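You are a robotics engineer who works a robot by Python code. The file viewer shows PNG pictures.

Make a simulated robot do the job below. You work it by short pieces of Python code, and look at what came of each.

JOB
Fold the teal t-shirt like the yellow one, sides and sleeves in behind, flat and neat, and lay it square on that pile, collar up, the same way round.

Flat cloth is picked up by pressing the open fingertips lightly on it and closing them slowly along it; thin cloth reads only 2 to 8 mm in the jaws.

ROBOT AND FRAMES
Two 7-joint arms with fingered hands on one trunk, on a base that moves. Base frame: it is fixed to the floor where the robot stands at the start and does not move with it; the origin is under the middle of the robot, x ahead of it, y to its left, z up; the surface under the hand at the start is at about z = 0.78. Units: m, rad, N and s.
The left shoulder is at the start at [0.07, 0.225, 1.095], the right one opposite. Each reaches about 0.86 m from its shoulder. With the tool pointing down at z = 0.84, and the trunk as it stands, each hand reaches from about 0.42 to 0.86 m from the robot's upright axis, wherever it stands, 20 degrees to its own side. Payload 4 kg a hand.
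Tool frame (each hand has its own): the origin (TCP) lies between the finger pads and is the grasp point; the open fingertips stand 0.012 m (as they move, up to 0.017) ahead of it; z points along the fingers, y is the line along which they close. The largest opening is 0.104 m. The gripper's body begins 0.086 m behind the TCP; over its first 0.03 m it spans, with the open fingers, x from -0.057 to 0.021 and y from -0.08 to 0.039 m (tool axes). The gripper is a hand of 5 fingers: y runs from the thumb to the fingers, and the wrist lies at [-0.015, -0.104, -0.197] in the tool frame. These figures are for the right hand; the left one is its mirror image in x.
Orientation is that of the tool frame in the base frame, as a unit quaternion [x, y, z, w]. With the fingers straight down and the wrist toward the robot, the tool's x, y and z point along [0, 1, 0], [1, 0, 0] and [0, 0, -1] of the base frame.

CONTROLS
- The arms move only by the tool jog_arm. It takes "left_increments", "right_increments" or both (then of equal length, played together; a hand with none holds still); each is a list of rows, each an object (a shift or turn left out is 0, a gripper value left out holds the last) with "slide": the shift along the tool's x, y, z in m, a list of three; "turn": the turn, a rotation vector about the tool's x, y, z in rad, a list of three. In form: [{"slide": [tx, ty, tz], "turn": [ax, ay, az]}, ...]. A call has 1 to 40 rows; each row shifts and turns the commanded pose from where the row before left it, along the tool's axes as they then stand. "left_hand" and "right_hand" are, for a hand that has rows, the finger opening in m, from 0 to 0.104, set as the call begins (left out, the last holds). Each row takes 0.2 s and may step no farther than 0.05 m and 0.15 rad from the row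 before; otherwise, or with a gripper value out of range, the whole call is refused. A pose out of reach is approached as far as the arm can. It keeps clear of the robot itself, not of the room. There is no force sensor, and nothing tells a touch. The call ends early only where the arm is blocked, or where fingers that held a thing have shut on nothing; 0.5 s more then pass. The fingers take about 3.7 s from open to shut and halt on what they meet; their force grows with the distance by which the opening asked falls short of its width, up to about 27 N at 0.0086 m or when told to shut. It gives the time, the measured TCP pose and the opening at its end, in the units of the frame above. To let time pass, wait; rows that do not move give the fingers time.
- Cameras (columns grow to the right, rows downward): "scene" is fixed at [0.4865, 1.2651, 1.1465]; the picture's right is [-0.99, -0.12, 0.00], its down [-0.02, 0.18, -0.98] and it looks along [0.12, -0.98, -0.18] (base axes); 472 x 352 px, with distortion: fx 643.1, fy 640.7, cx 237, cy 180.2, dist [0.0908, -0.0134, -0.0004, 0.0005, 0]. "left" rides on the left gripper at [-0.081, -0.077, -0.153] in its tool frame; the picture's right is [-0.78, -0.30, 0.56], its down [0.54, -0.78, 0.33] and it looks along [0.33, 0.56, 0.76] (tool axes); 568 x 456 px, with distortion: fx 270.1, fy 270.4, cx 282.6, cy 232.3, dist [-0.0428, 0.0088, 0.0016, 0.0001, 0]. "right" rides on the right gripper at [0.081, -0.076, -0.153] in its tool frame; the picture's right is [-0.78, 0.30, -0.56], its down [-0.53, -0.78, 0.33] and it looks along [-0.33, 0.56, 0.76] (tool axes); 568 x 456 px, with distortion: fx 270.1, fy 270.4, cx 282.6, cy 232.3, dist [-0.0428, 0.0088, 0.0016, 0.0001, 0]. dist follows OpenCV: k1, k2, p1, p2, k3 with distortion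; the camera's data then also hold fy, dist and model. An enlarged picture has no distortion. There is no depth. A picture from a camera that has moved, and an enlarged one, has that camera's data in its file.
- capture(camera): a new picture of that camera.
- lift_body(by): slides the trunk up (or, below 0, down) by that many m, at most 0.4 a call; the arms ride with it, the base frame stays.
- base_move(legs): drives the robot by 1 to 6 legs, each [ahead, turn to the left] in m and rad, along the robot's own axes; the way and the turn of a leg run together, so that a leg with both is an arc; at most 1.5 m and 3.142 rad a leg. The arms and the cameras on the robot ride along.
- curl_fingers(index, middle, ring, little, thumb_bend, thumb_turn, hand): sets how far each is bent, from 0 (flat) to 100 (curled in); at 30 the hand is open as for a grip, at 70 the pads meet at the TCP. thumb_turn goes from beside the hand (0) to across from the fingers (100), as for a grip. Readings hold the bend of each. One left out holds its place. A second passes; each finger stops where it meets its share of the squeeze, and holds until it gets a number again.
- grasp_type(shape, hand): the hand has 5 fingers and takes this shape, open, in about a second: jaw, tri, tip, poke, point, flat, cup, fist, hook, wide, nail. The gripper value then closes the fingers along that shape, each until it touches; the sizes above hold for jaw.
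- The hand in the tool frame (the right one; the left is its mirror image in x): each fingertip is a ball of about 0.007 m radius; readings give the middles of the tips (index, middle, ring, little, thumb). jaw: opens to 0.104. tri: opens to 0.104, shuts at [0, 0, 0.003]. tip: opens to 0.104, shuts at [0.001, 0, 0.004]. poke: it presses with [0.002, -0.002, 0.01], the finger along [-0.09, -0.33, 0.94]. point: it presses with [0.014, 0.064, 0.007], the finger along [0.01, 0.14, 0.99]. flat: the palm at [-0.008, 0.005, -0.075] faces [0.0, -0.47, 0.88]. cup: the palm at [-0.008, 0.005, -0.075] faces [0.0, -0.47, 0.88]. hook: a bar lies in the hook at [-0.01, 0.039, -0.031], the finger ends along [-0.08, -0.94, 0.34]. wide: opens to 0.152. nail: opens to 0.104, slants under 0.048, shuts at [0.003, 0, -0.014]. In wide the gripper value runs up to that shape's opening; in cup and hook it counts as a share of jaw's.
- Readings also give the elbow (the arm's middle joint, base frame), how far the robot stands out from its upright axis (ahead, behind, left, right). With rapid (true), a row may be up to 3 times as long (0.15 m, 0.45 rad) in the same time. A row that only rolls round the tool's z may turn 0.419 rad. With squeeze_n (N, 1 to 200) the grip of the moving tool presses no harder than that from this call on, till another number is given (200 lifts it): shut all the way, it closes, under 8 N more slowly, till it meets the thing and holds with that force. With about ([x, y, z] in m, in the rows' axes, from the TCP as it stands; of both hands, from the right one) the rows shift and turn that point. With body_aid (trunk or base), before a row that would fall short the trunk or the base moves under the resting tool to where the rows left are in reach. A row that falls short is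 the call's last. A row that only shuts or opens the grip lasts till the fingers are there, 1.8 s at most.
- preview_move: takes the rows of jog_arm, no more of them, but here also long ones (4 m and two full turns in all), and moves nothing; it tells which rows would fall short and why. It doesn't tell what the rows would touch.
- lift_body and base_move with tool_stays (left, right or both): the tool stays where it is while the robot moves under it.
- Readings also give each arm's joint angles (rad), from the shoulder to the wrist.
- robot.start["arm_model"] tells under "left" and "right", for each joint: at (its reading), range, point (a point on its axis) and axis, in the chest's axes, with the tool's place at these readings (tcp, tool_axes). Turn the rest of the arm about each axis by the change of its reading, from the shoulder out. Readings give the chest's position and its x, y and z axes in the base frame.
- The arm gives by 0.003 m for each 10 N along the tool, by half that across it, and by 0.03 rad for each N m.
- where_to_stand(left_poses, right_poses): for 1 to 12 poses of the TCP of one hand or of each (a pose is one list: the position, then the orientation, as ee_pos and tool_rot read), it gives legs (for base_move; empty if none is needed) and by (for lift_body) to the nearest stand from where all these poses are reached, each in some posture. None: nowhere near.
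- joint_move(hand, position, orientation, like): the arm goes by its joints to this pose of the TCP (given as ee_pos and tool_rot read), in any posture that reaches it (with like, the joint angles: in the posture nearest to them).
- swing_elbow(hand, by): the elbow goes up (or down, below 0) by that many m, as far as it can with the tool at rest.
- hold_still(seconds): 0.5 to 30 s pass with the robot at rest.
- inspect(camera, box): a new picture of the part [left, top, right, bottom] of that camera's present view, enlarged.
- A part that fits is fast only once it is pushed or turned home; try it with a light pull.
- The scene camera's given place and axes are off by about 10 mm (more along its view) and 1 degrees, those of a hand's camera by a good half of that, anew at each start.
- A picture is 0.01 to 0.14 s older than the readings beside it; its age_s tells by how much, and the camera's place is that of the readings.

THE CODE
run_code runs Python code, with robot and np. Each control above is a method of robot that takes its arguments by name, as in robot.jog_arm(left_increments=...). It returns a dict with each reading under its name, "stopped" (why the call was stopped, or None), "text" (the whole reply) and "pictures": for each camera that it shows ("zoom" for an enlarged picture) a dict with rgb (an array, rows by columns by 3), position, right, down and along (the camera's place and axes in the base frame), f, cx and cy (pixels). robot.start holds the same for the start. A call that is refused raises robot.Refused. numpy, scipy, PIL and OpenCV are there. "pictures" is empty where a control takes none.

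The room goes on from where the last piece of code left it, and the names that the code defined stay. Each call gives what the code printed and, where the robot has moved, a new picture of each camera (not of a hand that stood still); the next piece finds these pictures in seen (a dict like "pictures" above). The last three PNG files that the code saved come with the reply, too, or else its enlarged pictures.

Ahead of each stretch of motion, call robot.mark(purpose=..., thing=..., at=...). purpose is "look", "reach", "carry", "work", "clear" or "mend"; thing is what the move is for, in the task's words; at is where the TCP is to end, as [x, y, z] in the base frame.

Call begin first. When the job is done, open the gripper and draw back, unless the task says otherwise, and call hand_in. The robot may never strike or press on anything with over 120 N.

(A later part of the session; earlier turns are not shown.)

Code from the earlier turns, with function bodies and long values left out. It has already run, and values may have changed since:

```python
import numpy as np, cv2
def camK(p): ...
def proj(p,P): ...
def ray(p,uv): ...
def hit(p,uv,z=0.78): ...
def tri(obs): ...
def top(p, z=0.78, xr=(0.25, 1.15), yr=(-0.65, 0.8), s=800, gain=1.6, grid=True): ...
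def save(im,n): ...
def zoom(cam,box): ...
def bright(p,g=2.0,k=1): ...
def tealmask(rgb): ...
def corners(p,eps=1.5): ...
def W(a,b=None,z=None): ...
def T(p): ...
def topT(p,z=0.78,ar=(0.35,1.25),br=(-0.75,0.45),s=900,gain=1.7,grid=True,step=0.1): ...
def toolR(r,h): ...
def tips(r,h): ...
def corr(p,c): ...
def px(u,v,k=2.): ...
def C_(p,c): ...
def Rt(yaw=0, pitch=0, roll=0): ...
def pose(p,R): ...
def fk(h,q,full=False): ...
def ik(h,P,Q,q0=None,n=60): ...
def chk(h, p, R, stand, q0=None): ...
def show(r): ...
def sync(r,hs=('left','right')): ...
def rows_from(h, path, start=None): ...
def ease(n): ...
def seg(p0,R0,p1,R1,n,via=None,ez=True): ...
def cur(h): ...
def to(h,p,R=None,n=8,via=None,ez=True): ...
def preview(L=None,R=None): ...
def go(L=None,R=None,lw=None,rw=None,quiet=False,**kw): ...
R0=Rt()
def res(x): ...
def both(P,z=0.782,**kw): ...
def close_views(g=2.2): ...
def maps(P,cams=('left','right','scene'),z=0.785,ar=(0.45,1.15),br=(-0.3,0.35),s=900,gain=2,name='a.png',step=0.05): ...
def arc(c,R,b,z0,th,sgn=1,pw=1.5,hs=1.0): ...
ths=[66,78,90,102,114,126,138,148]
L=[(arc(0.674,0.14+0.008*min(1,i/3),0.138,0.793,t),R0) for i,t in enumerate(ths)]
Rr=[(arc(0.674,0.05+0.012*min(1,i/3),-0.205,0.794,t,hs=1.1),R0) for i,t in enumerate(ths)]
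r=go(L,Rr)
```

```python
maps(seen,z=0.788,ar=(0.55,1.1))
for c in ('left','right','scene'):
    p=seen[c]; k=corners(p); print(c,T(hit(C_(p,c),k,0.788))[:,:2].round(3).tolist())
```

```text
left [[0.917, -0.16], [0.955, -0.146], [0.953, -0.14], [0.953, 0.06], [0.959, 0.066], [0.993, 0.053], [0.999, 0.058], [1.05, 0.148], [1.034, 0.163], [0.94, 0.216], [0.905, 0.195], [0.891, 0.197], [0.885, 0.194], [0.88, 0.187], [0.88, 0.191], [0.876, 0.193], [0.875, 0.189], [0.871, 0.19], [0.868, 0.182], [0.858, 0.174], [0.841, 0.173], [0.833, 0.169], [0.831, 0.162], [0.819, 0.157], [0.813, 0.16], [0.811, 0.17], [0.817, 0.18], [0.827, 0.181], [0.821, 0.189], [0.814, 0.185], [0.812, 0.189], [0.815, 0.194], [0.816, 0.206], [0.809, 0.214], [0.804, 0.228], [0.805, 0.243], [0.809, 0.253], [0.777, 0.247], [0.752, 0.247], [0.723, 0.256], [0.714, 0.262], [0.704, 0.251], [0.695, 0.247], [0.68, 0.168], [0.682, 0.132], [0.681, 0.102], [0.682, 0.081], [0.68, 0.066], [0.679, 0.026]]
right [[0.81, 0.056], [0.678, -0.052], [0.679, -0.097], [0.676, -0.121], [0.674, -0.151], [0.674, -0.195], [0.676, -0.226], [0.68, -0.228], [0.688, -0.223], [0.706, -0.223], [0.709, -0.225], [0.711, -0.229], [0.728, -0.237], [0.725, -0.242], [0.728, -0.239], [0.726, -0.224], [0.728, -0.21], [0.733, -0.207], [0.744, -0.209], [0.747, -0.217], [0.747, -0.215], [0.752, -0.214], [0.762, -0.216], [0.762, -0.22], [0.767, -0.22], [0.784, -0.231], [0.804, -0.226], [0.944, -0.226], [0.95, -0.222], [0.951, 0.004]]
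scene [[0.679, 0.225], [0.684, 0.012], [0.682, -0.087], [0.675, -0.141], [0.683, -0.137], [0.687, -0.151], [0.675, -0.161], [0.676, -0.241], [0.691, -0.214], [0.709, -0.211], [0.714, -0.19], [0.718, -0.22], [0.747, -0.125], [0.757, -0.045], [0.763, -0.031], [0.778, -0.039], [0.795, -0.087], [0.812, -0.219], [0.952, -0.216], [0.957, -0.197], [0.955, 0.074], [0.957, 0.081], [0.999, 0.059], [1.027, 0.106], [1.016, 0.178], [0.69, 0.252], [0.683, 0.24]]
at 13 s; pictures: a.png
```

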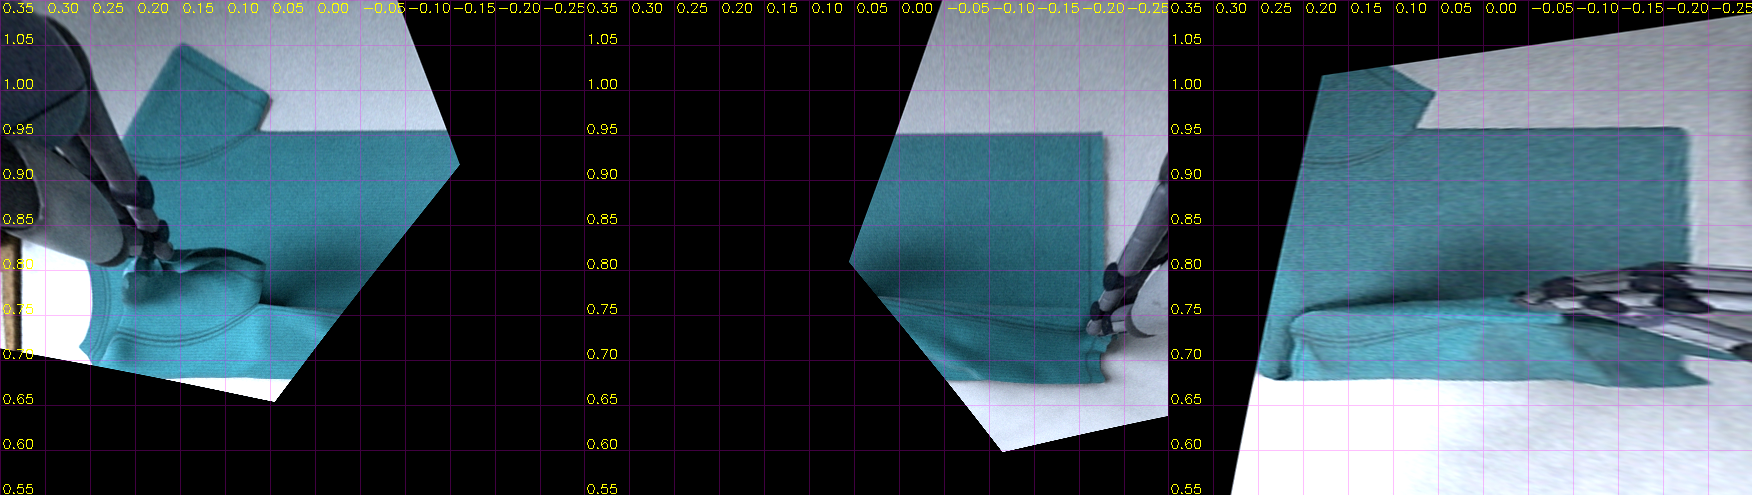

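```python
robot.mark(purpose='work',thing='teal t-shirt, fold near side and sleeve in',at=W(0.822,0.138,0.806).tolist())
r=go(to('left',(0.822,0.138,0.806),n=5,via=(0.81,0.138,0.835)),to('right',(0.738,-0.205,0.805),n=5,via=(0.733,-0.205,0.818)))
close_views()
save(bright(zoom('scene',[80,150,350,352]),1.6,2),'b.png')
def caps(cams=('left','right','scene')): 
    out={}
    for c in cams: out[c]=robot.capture(camera=c)['pictures'][c]
    return out
Pn=caps(); maps(Pn,z=0.788,ar=(0.55,1.1),name='c.png')
```

```text
left err mm [ 0.1  0.8 -0.6] rot [ 0.    0.   -0.23]
right err mm [0.  0.3 0.2] rot [ 0.03 -0.16 -0.3 ]
left T [0.8221 0.1388 0.8054] y [1.    0.004 0.   ] z [ 0.  0. -1.] w 0.0 q [1.066, 0.41, -0.958, 1.236, 0.613, -1.232, 0.665] el [0.46 0.32 0.96]
right T [ 0.738  -0.2047  0.8052] y [ 1.     0.005 -0.   ] z [-0.    -0.003 -1.   ] w 0.0 q [1.326, 0.738, -1.513, 1.658, -2.32, 1.119, -2.072] el [ 0.43 -0.45  1.03]
t 14.9 stopped None base (array([ 0.113, -0.022]), np.float64(-0.3)) chest [0.1126, 0.0188, 1.0959] [0.75, 0.27, 0.42, 0.5]
at 15 s; pictures: scene, right, left, a.png, b.png, c.png
```

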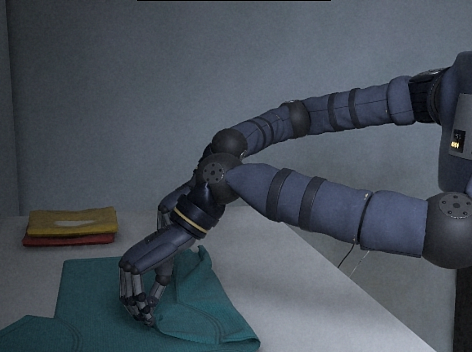

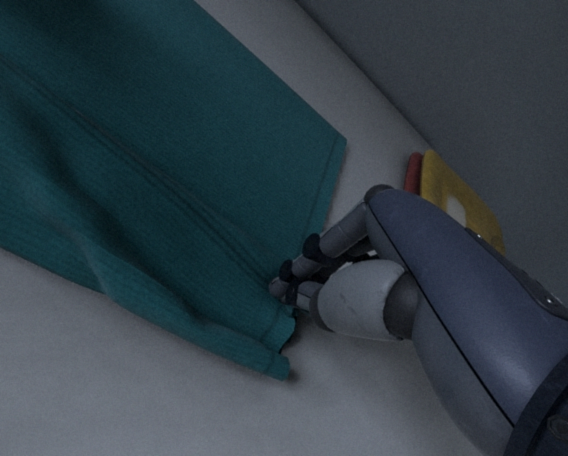

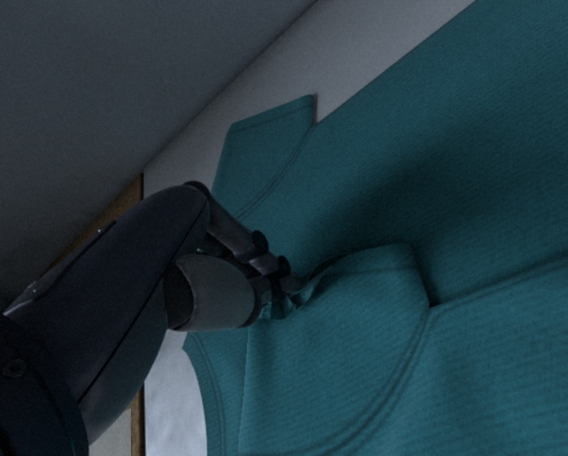

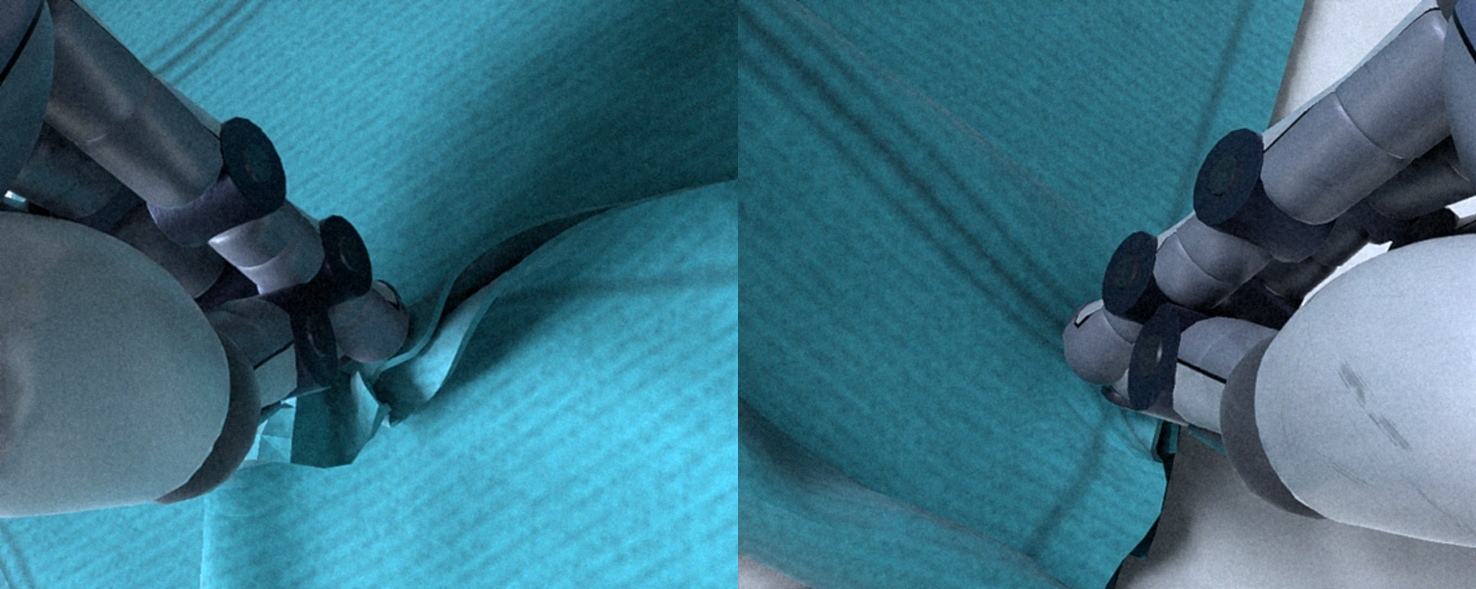

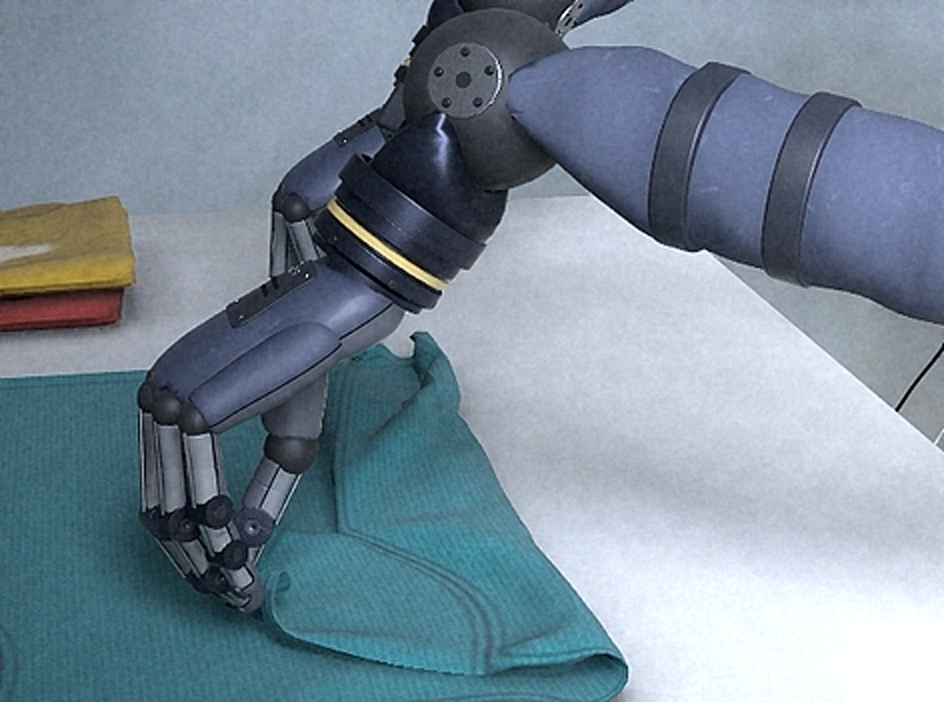

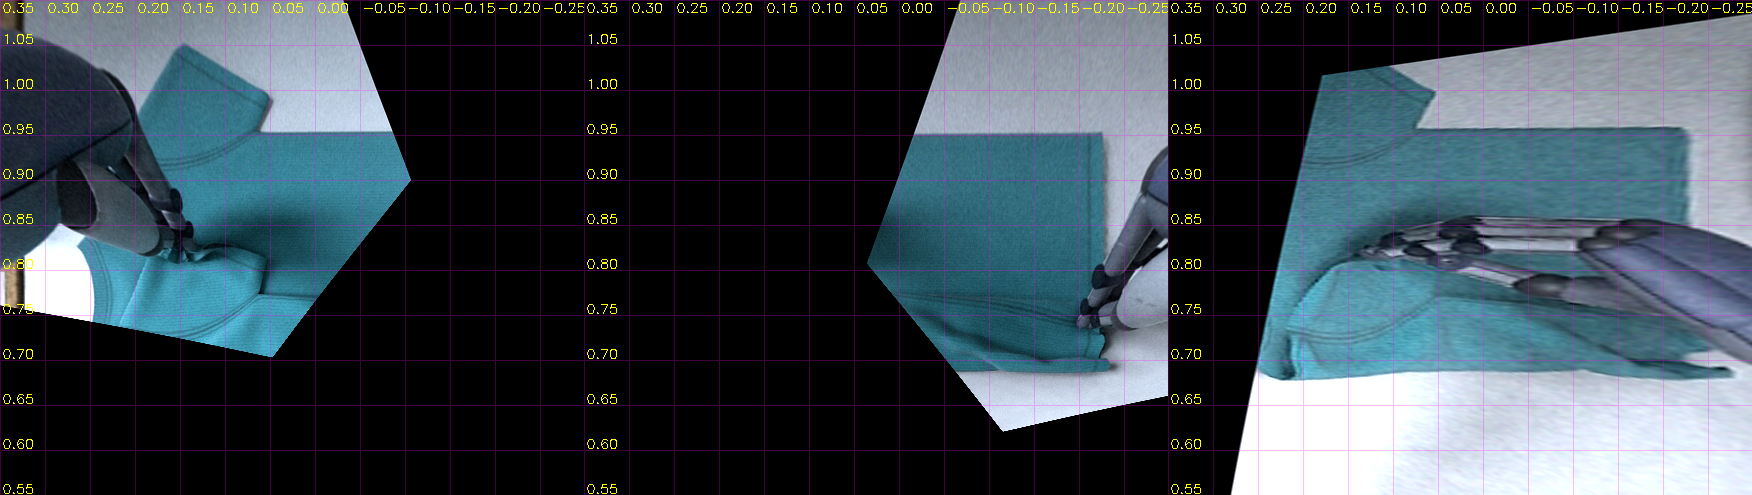

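```python
robot.mark(purpose='clear',thing='teal t-shirt, near side folded',at=W(0.835,0.138,0.87).tolist())
L=to('left',(0.826,0.138,0.810),n=6,ez=False); Rr=to('right',(0.746,-0.205,0.809),n=6,ez=False)
L+=seg(L[-1][0],R0,(0.84,0.138,0.88),R0,5); Rr+=seg(Rr[-1][0],R0,(0.765,-0.205,0.88),R0,5)
r=go(L,Rr,lw=0.03,rw=0.03)
print(r['left_fingertips'],r['right_fingertips'])
save(bright(zoom('scene',[80,180,330,352]),1.6,2),'b.png')
Pn=caps(); maps(Pn,z=0.788,ar=(0.55,1.1),name='c.png')
```

```text
left err mm [0.4 0.5 0.4] rot [-0.07 -0.09 -0.23]
right err mm [0.2 0.1 0.3] rot [ 0.09 -0.07 -0.23]
left T [0.8404 0.1385 0.8804] y [1.    0.004 0.001] z [ 0.001 -0.002 -1.   ] w 0.0299 q [1.201, 0.372, -0.911, 1.173, 0.668, -1.337, 0.593] el [0.48 0.31 0.99]
right T [ 0.7652 -0.2049  0.8803] y [ 1.     0.004 -0.002] z [-0.002 -0.001 -1.   ] w 0.031 q [1.454, 0.698, -1.456, 1.574, -2.171, 1.204, -2.194] el [ 0.45 -0.44  1.07]
t 17.5 stopped None base (array([ 0.113, -0.022]), np.float64(-0.3)) chest [0.1127, 0.0187, 1.0959] [0.79, 0.27, 0.41, 0.49]
[[-0.0062, 0.0213, 0.0041], [0.0106, 0.0218, 0.0041], [0.0269, 0.0223, 0.0002], [0.0417, 0.0238, -0.0118], [-0.0003, -0.0228, 0.003]] [[0.006, 0.0216, 0.0043], [-0.0109, 0.0227, 0.0043], [-0.0271, 0.022, 0.0009], [-0.0423, 0.0243, -0.0117], [0.0002, -0.0229, 0.0029]]
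at 18 s; pictures: scene, right, left, b.png, c.png
```

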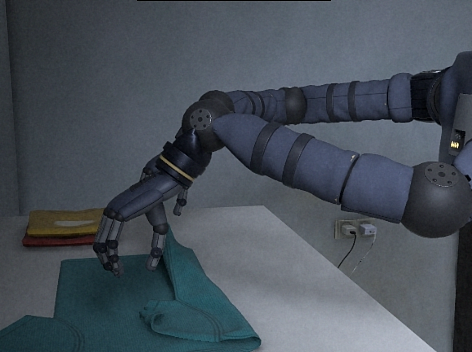

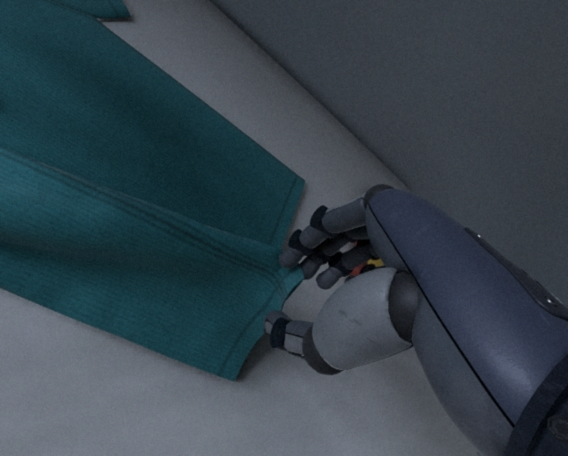

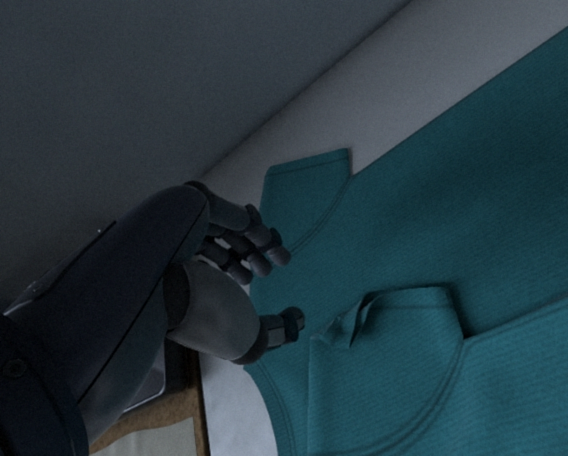

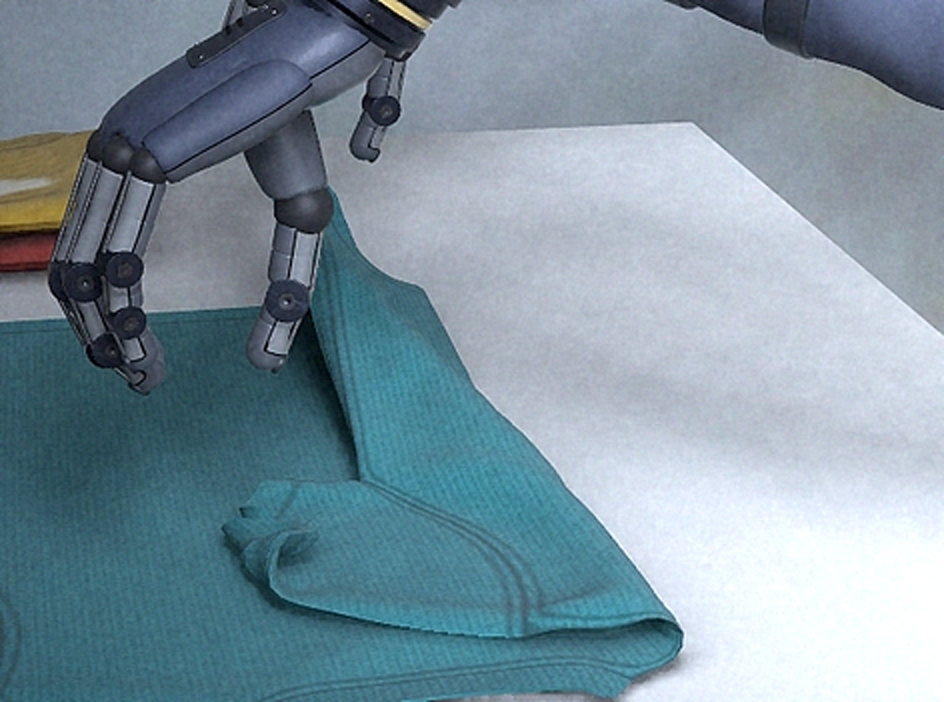

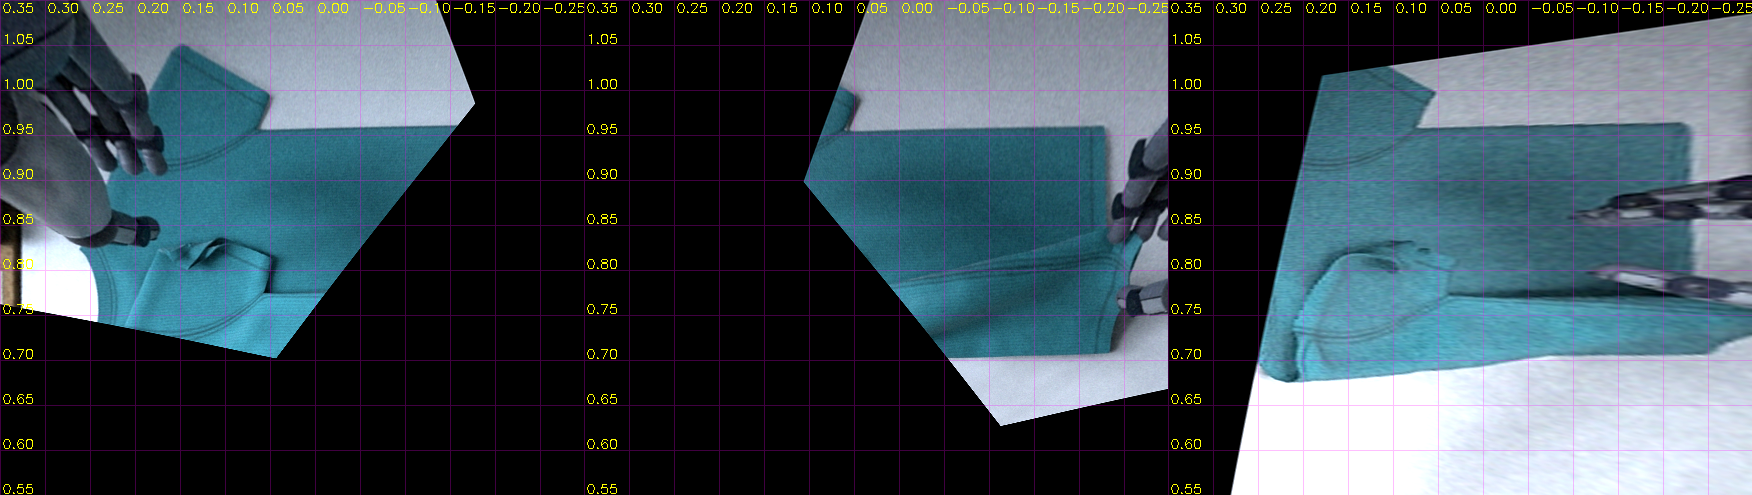

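```python
a=zoom('right',[235,195,365,325]); save(bright(a,2.6,2),'a.png')
b=zoom('left',[290,255,480,400]); save(bright(b,2.2,2),'b.png')
c=zoom('scene',[130,190,230,290]); save(bright(c,2.2,2),'c.png')
print(r['right_bend'])
```

```text
[59.0, 58.0, 59.0, 59.0, 58.0, 100.0]
at 18 s; pictures: a.png, b.png, c.png
```

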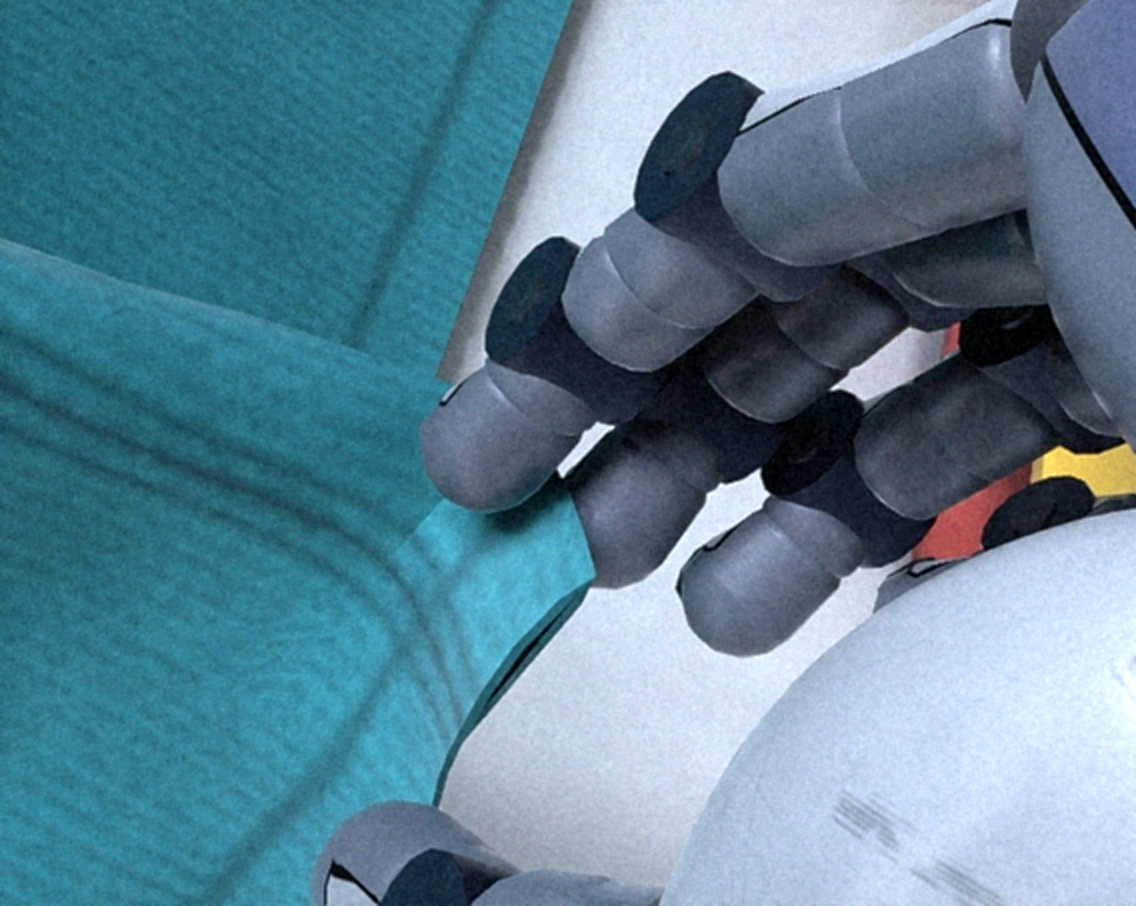

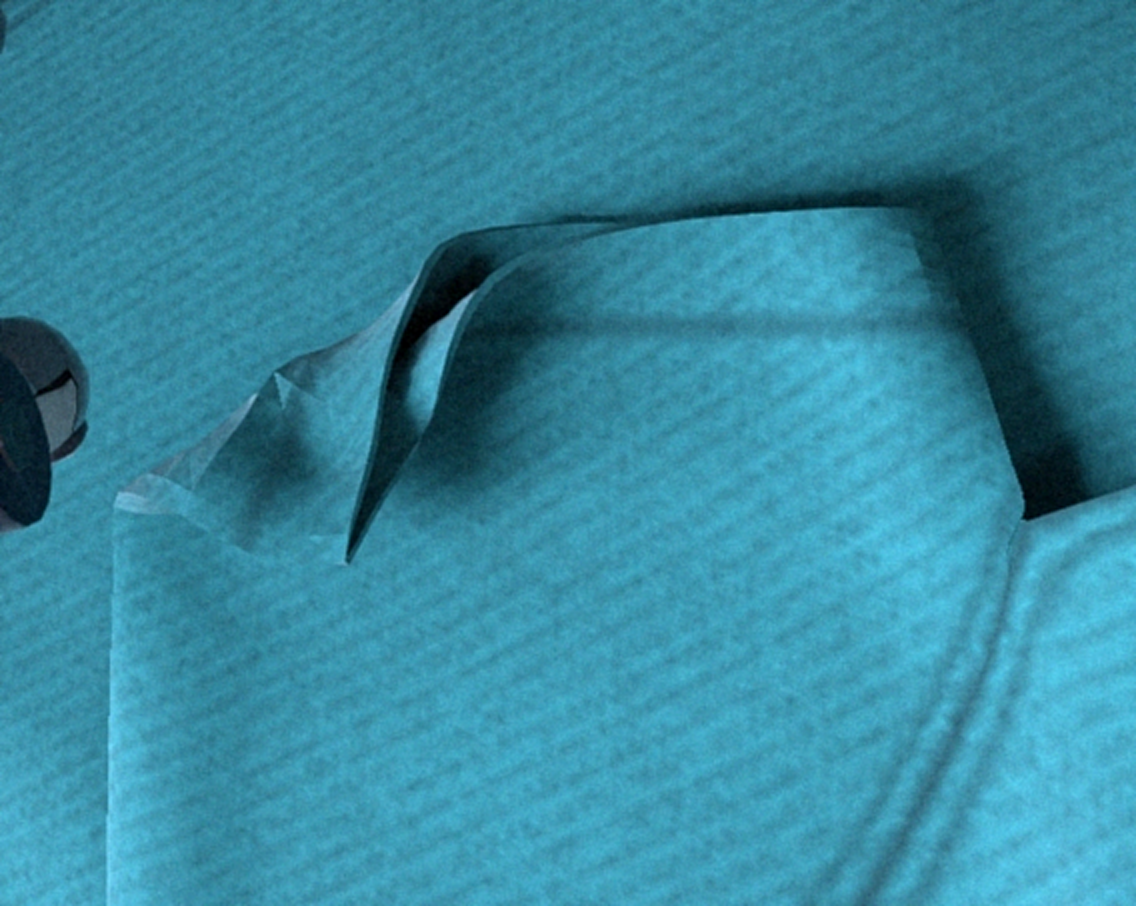

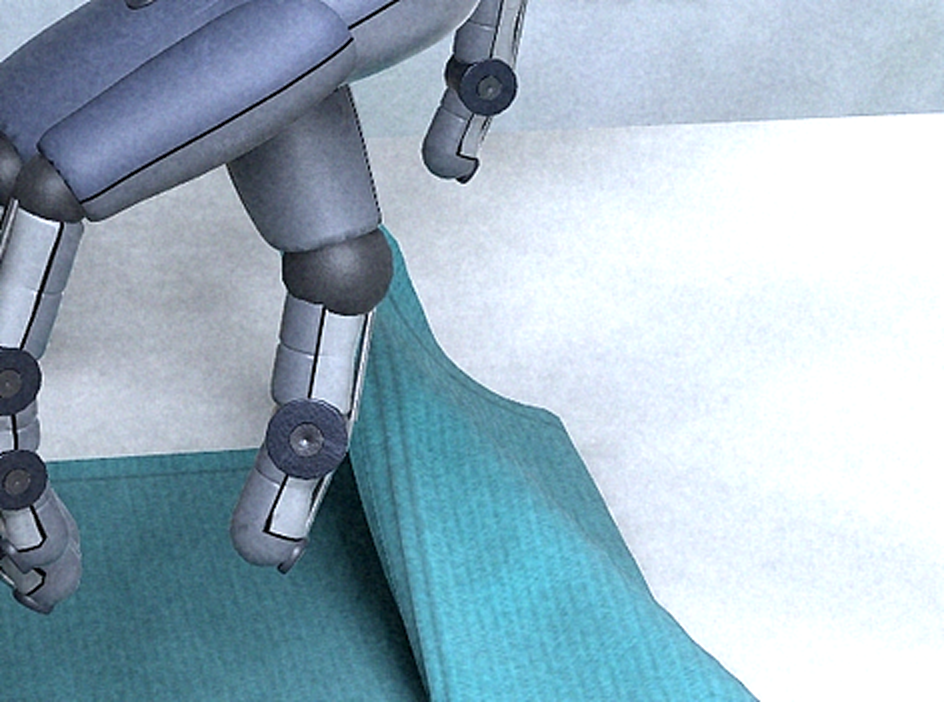

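```python
robot.mark(purpose='mend',thing='teal t-shirt, near side fold at the hem',at=W(0.662,-0.207,0.86).tolist())
r=go(None,to('right',(0.662,-0.207,0.860),n=8,via=(0.70,-0.206,0.885)))
save(bright(zoom('scene',[110,180,330,352]),1.6,2),'b.png')
Pn=caps(); maps(Pn,z=0.786,ar=(0.55,1.1),name='c.png')
```

```text
right err mm [0.6 0.6 0.2] rot [-0.07 -0.09 -0.3 ]
left T [0.8407 0.1384 0.8798] y [1.    0.004 0.   ] z [ 0.  0. -1.] w 0.0299 q [1.201, 0.37, -0.911, 1.171, 0.668, -1.335, 0.593] el [0.48 0.31 0.99]
right T [ 0.6626 -0.2064  0.8602] y [1.    0.005 0.001] z [ 0.001 -0.002 -1.   ] w 0.0313 q [1.393, 0.89, -1.478, 2.004, -2.285, 1.3, -1.96] el [ 0.4  -0.49  1.06]
t 19.6 stopped None base (array([ 0.113, -0.022]), np.float64(-0.3)) chest [0.1127, 0.0187, 1.0959] [0.79, 0.27, 0.41, 0.54]
at 20 s; pictures: scene, right, b.png, c.png
```

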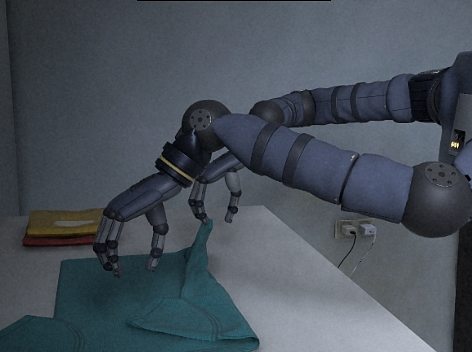

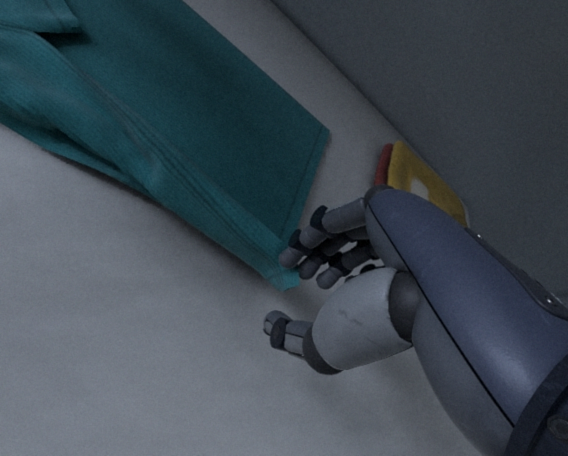

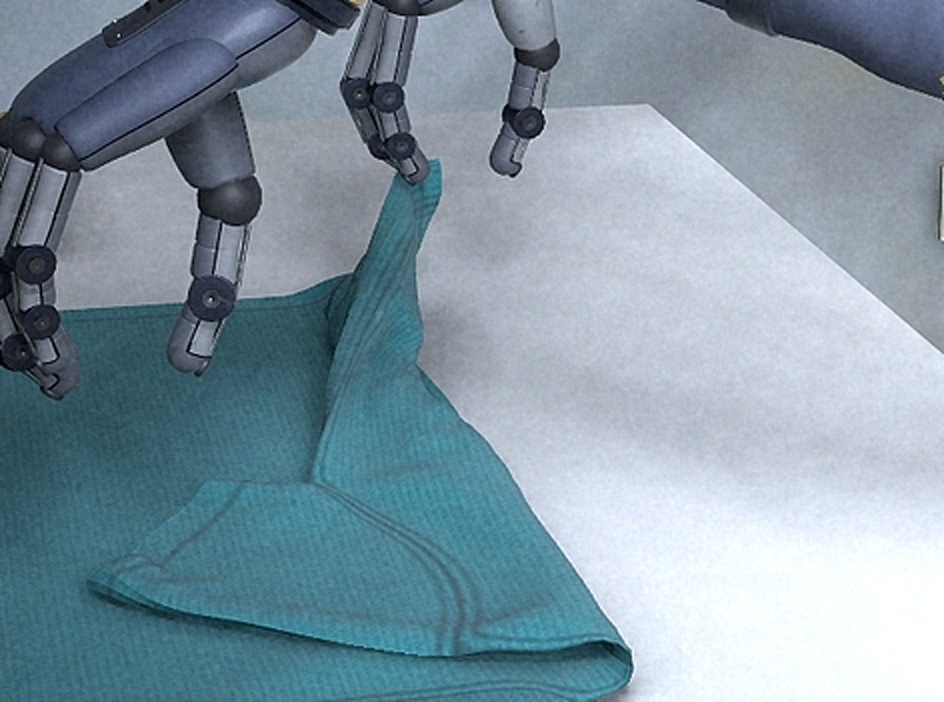

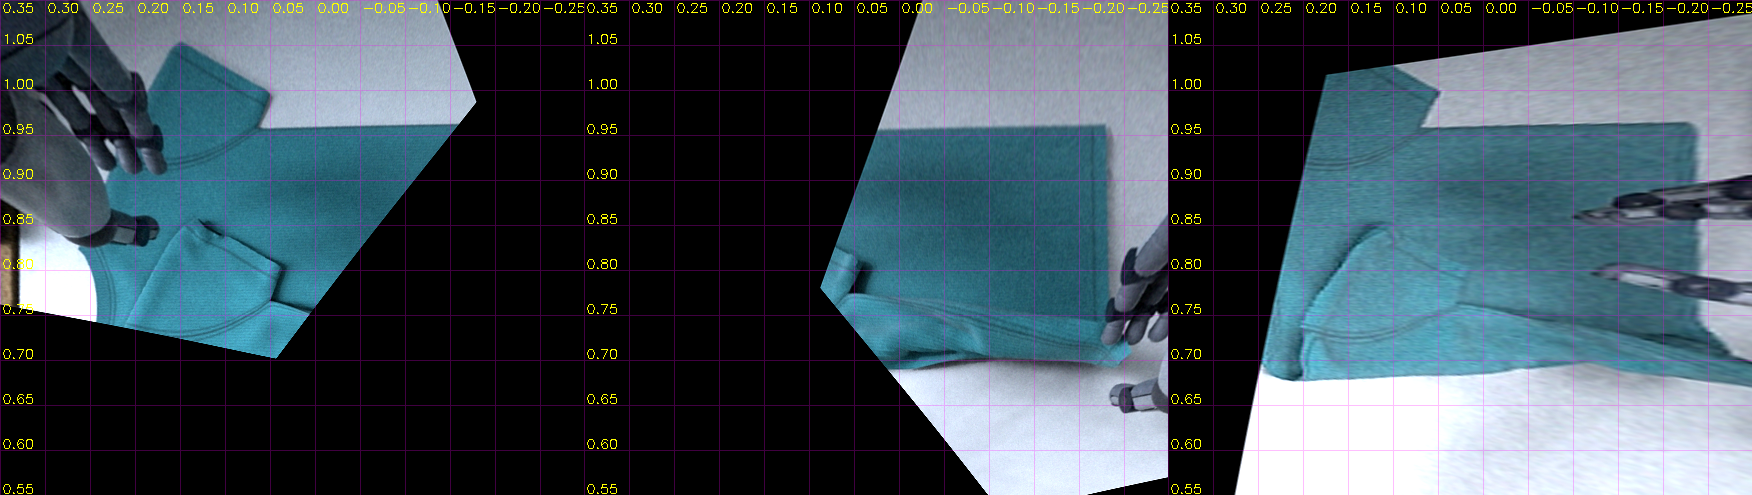

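```python
a=zoom('right',[100,110,340,310]); save(bright(a,2.6,2),'a.png')
c=zoom('scene',[160,205,250,290]); save(bright(c,2.0,2),'c.png')
Za,Zb=a,c
```

```text
at 20 s; pictures: a.png, c.png
```

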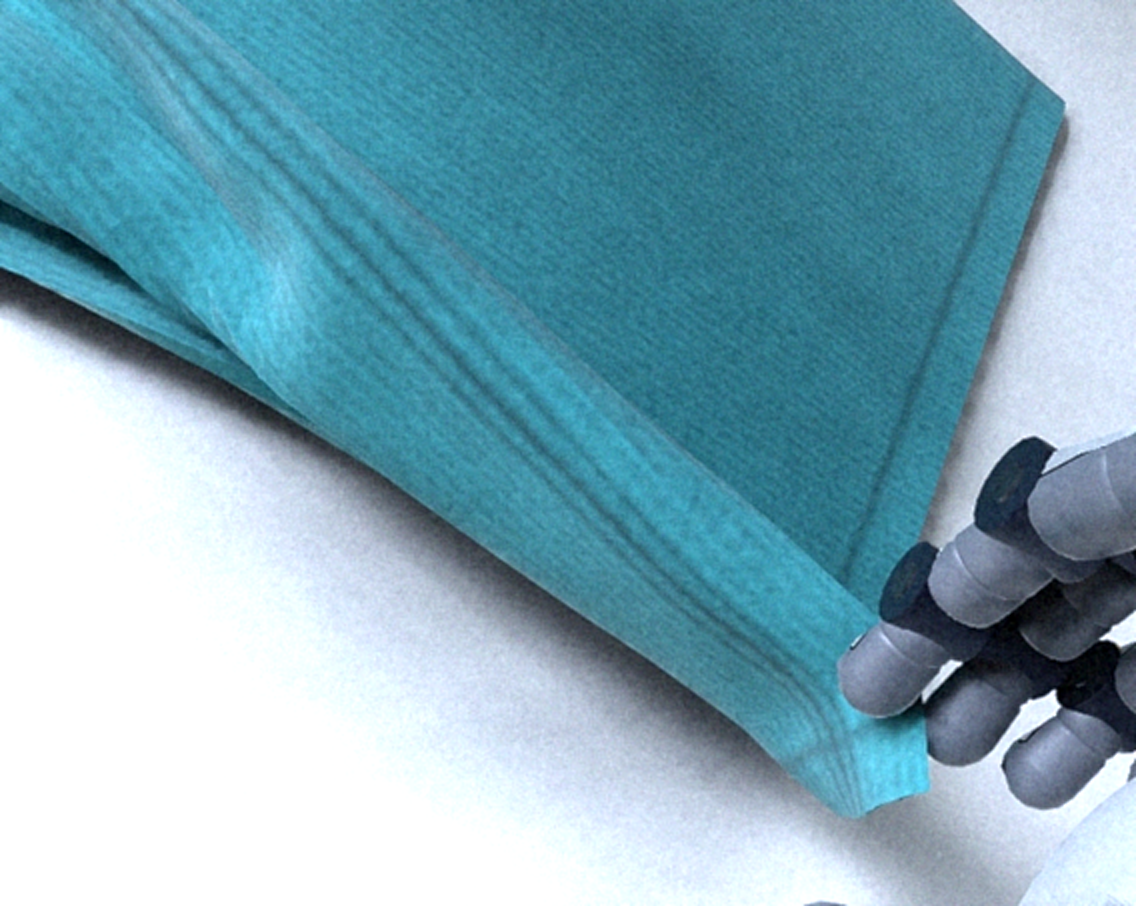

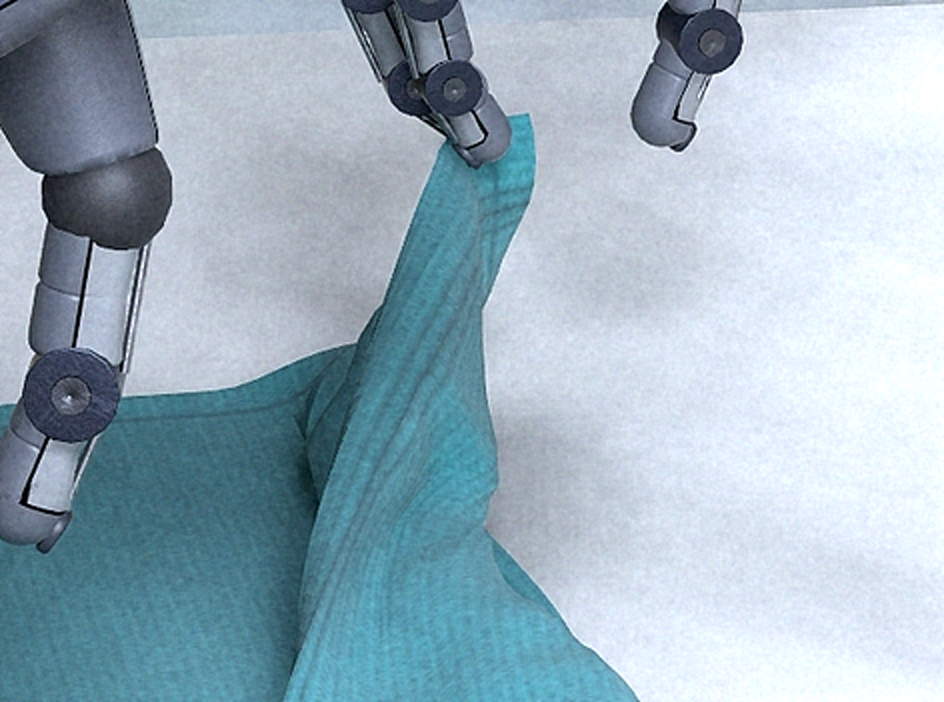

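```python
robot.mark(purpose='mend',thing='teal t-shirt, near side fold at the hem',at=W(0.630,-0.198,0.822).tolist())
r=go(None,to('right',(0.630,-0.198,0.822),n=5))
save(bright(zoom('scene',[150,205,280,310]),1.8,2),'b.png')
Pn=caps(); maps(Pn,z=0.786,ar=(0.55,1.1),name='c.png')
```

```text
right err mm [-0.1 -0.2  0. ] rot [ 0.03 -0.16 -0.23]
left T [0.8407 0.1384 0.8797] y [1.    0.004 0.   ] z [ 0.  0. -1.] w 0.0299 q [1.201, 0.37, -0.911, 1.171, 0.668, -1.335, 0.593] el [0.48 0.31 0.99]
right T [ 0.6299 -0.1982  0.822 ] y [ 1.     0.004 -0.   ] z [-0.    -0.003 -1.   ] w 0.0313 q [1.309, 0.906, -1.52, 2.1, -2.407, 1.302, -1.85] el [ 0.39 -0.49  1.04]
t 21.0 stopped None base (array([ 0.113, -0.022]), np.float64(-0.3)) chest [0.1128, 0.0187, 1.0959] [0.79, 0.27, 0.41, 0.54]
at 21 s; pictures: scene, right, b.png, c.png
```

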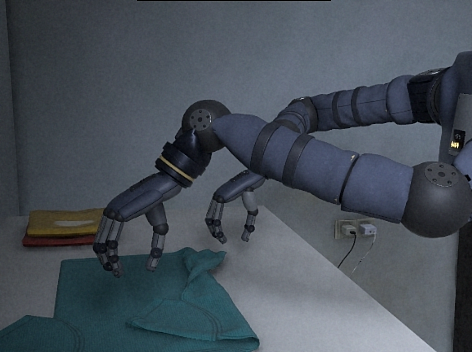

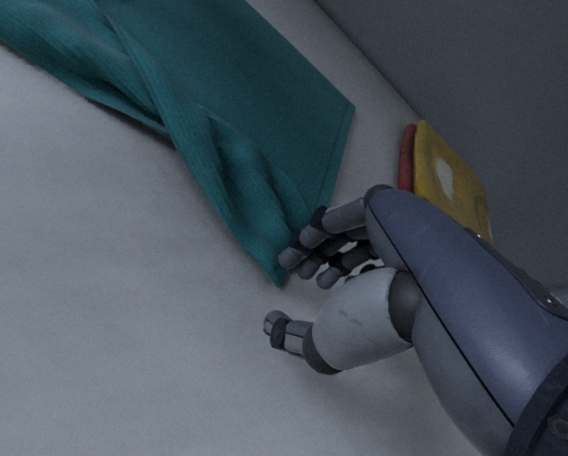

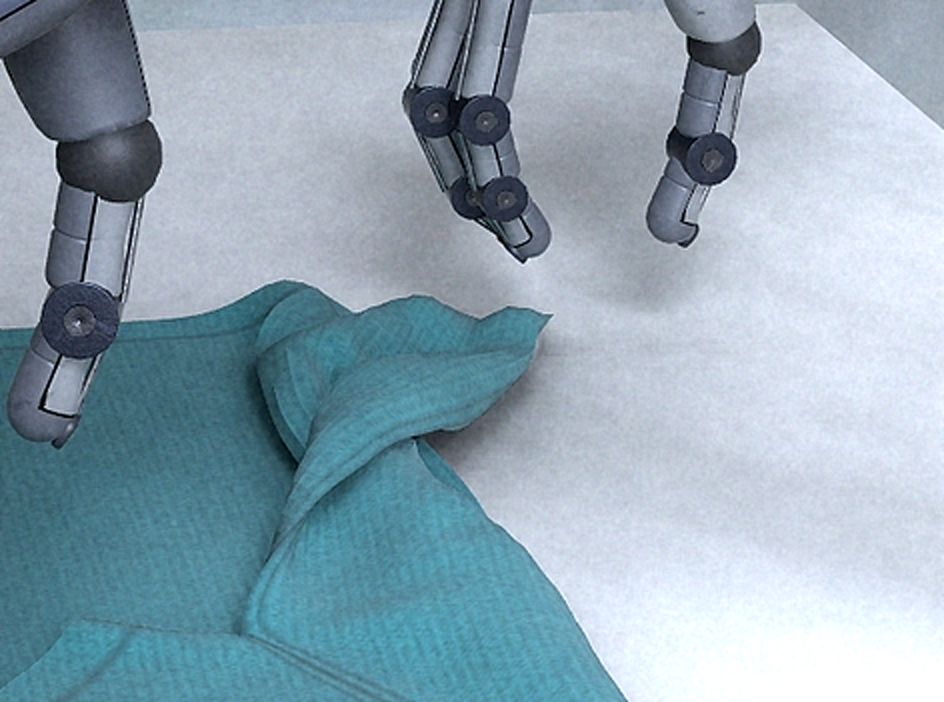

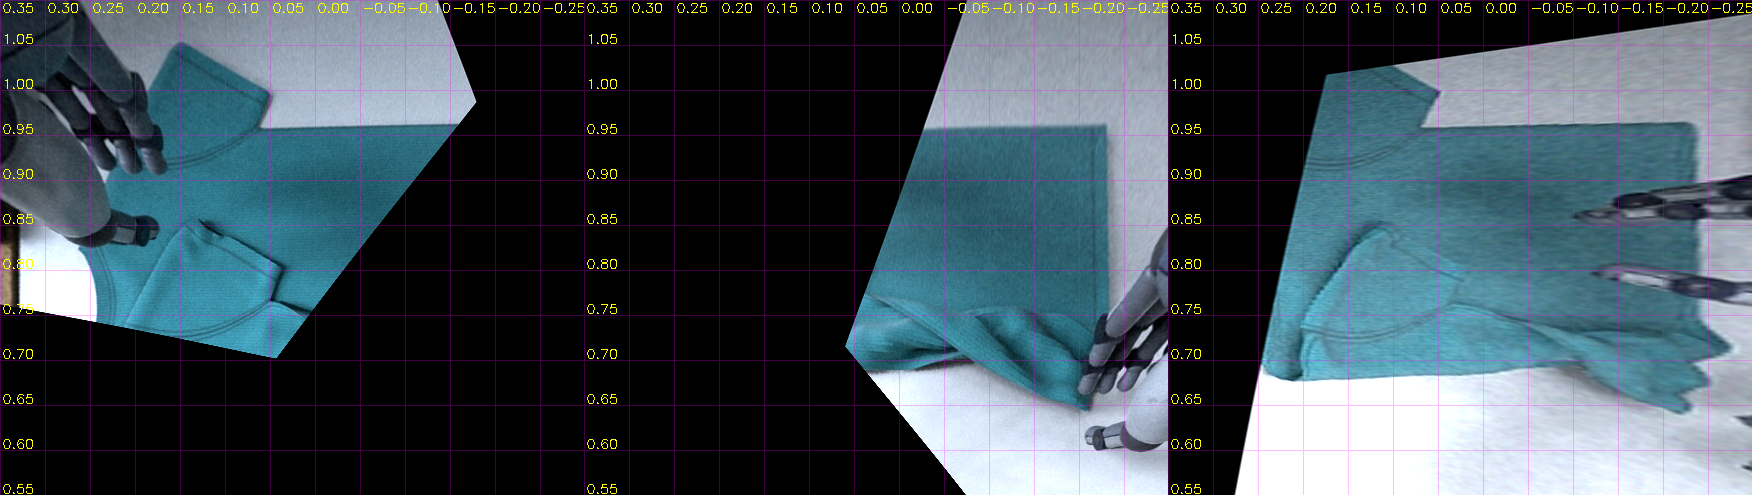

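```python
r=robot.hold_still(seconds=2.0)
Za=zoom('right',[60,60,360,310]); save(bright(Za,2.6,2),'a.png')
Zb=zoom('scene',[150,225,270,315]); save(bright(Zb,2.0,2),'b.png')
Pn=caps(); maps(Pn,cams=('right',),z=0.788,ar=(0.58,0.85),br=(-0.28,0.1),s=2800,gain=2.5,step=0.02,name='c.png')
```

```text
at 23 s; pictures: scene, a.png, b.png, c.png
```

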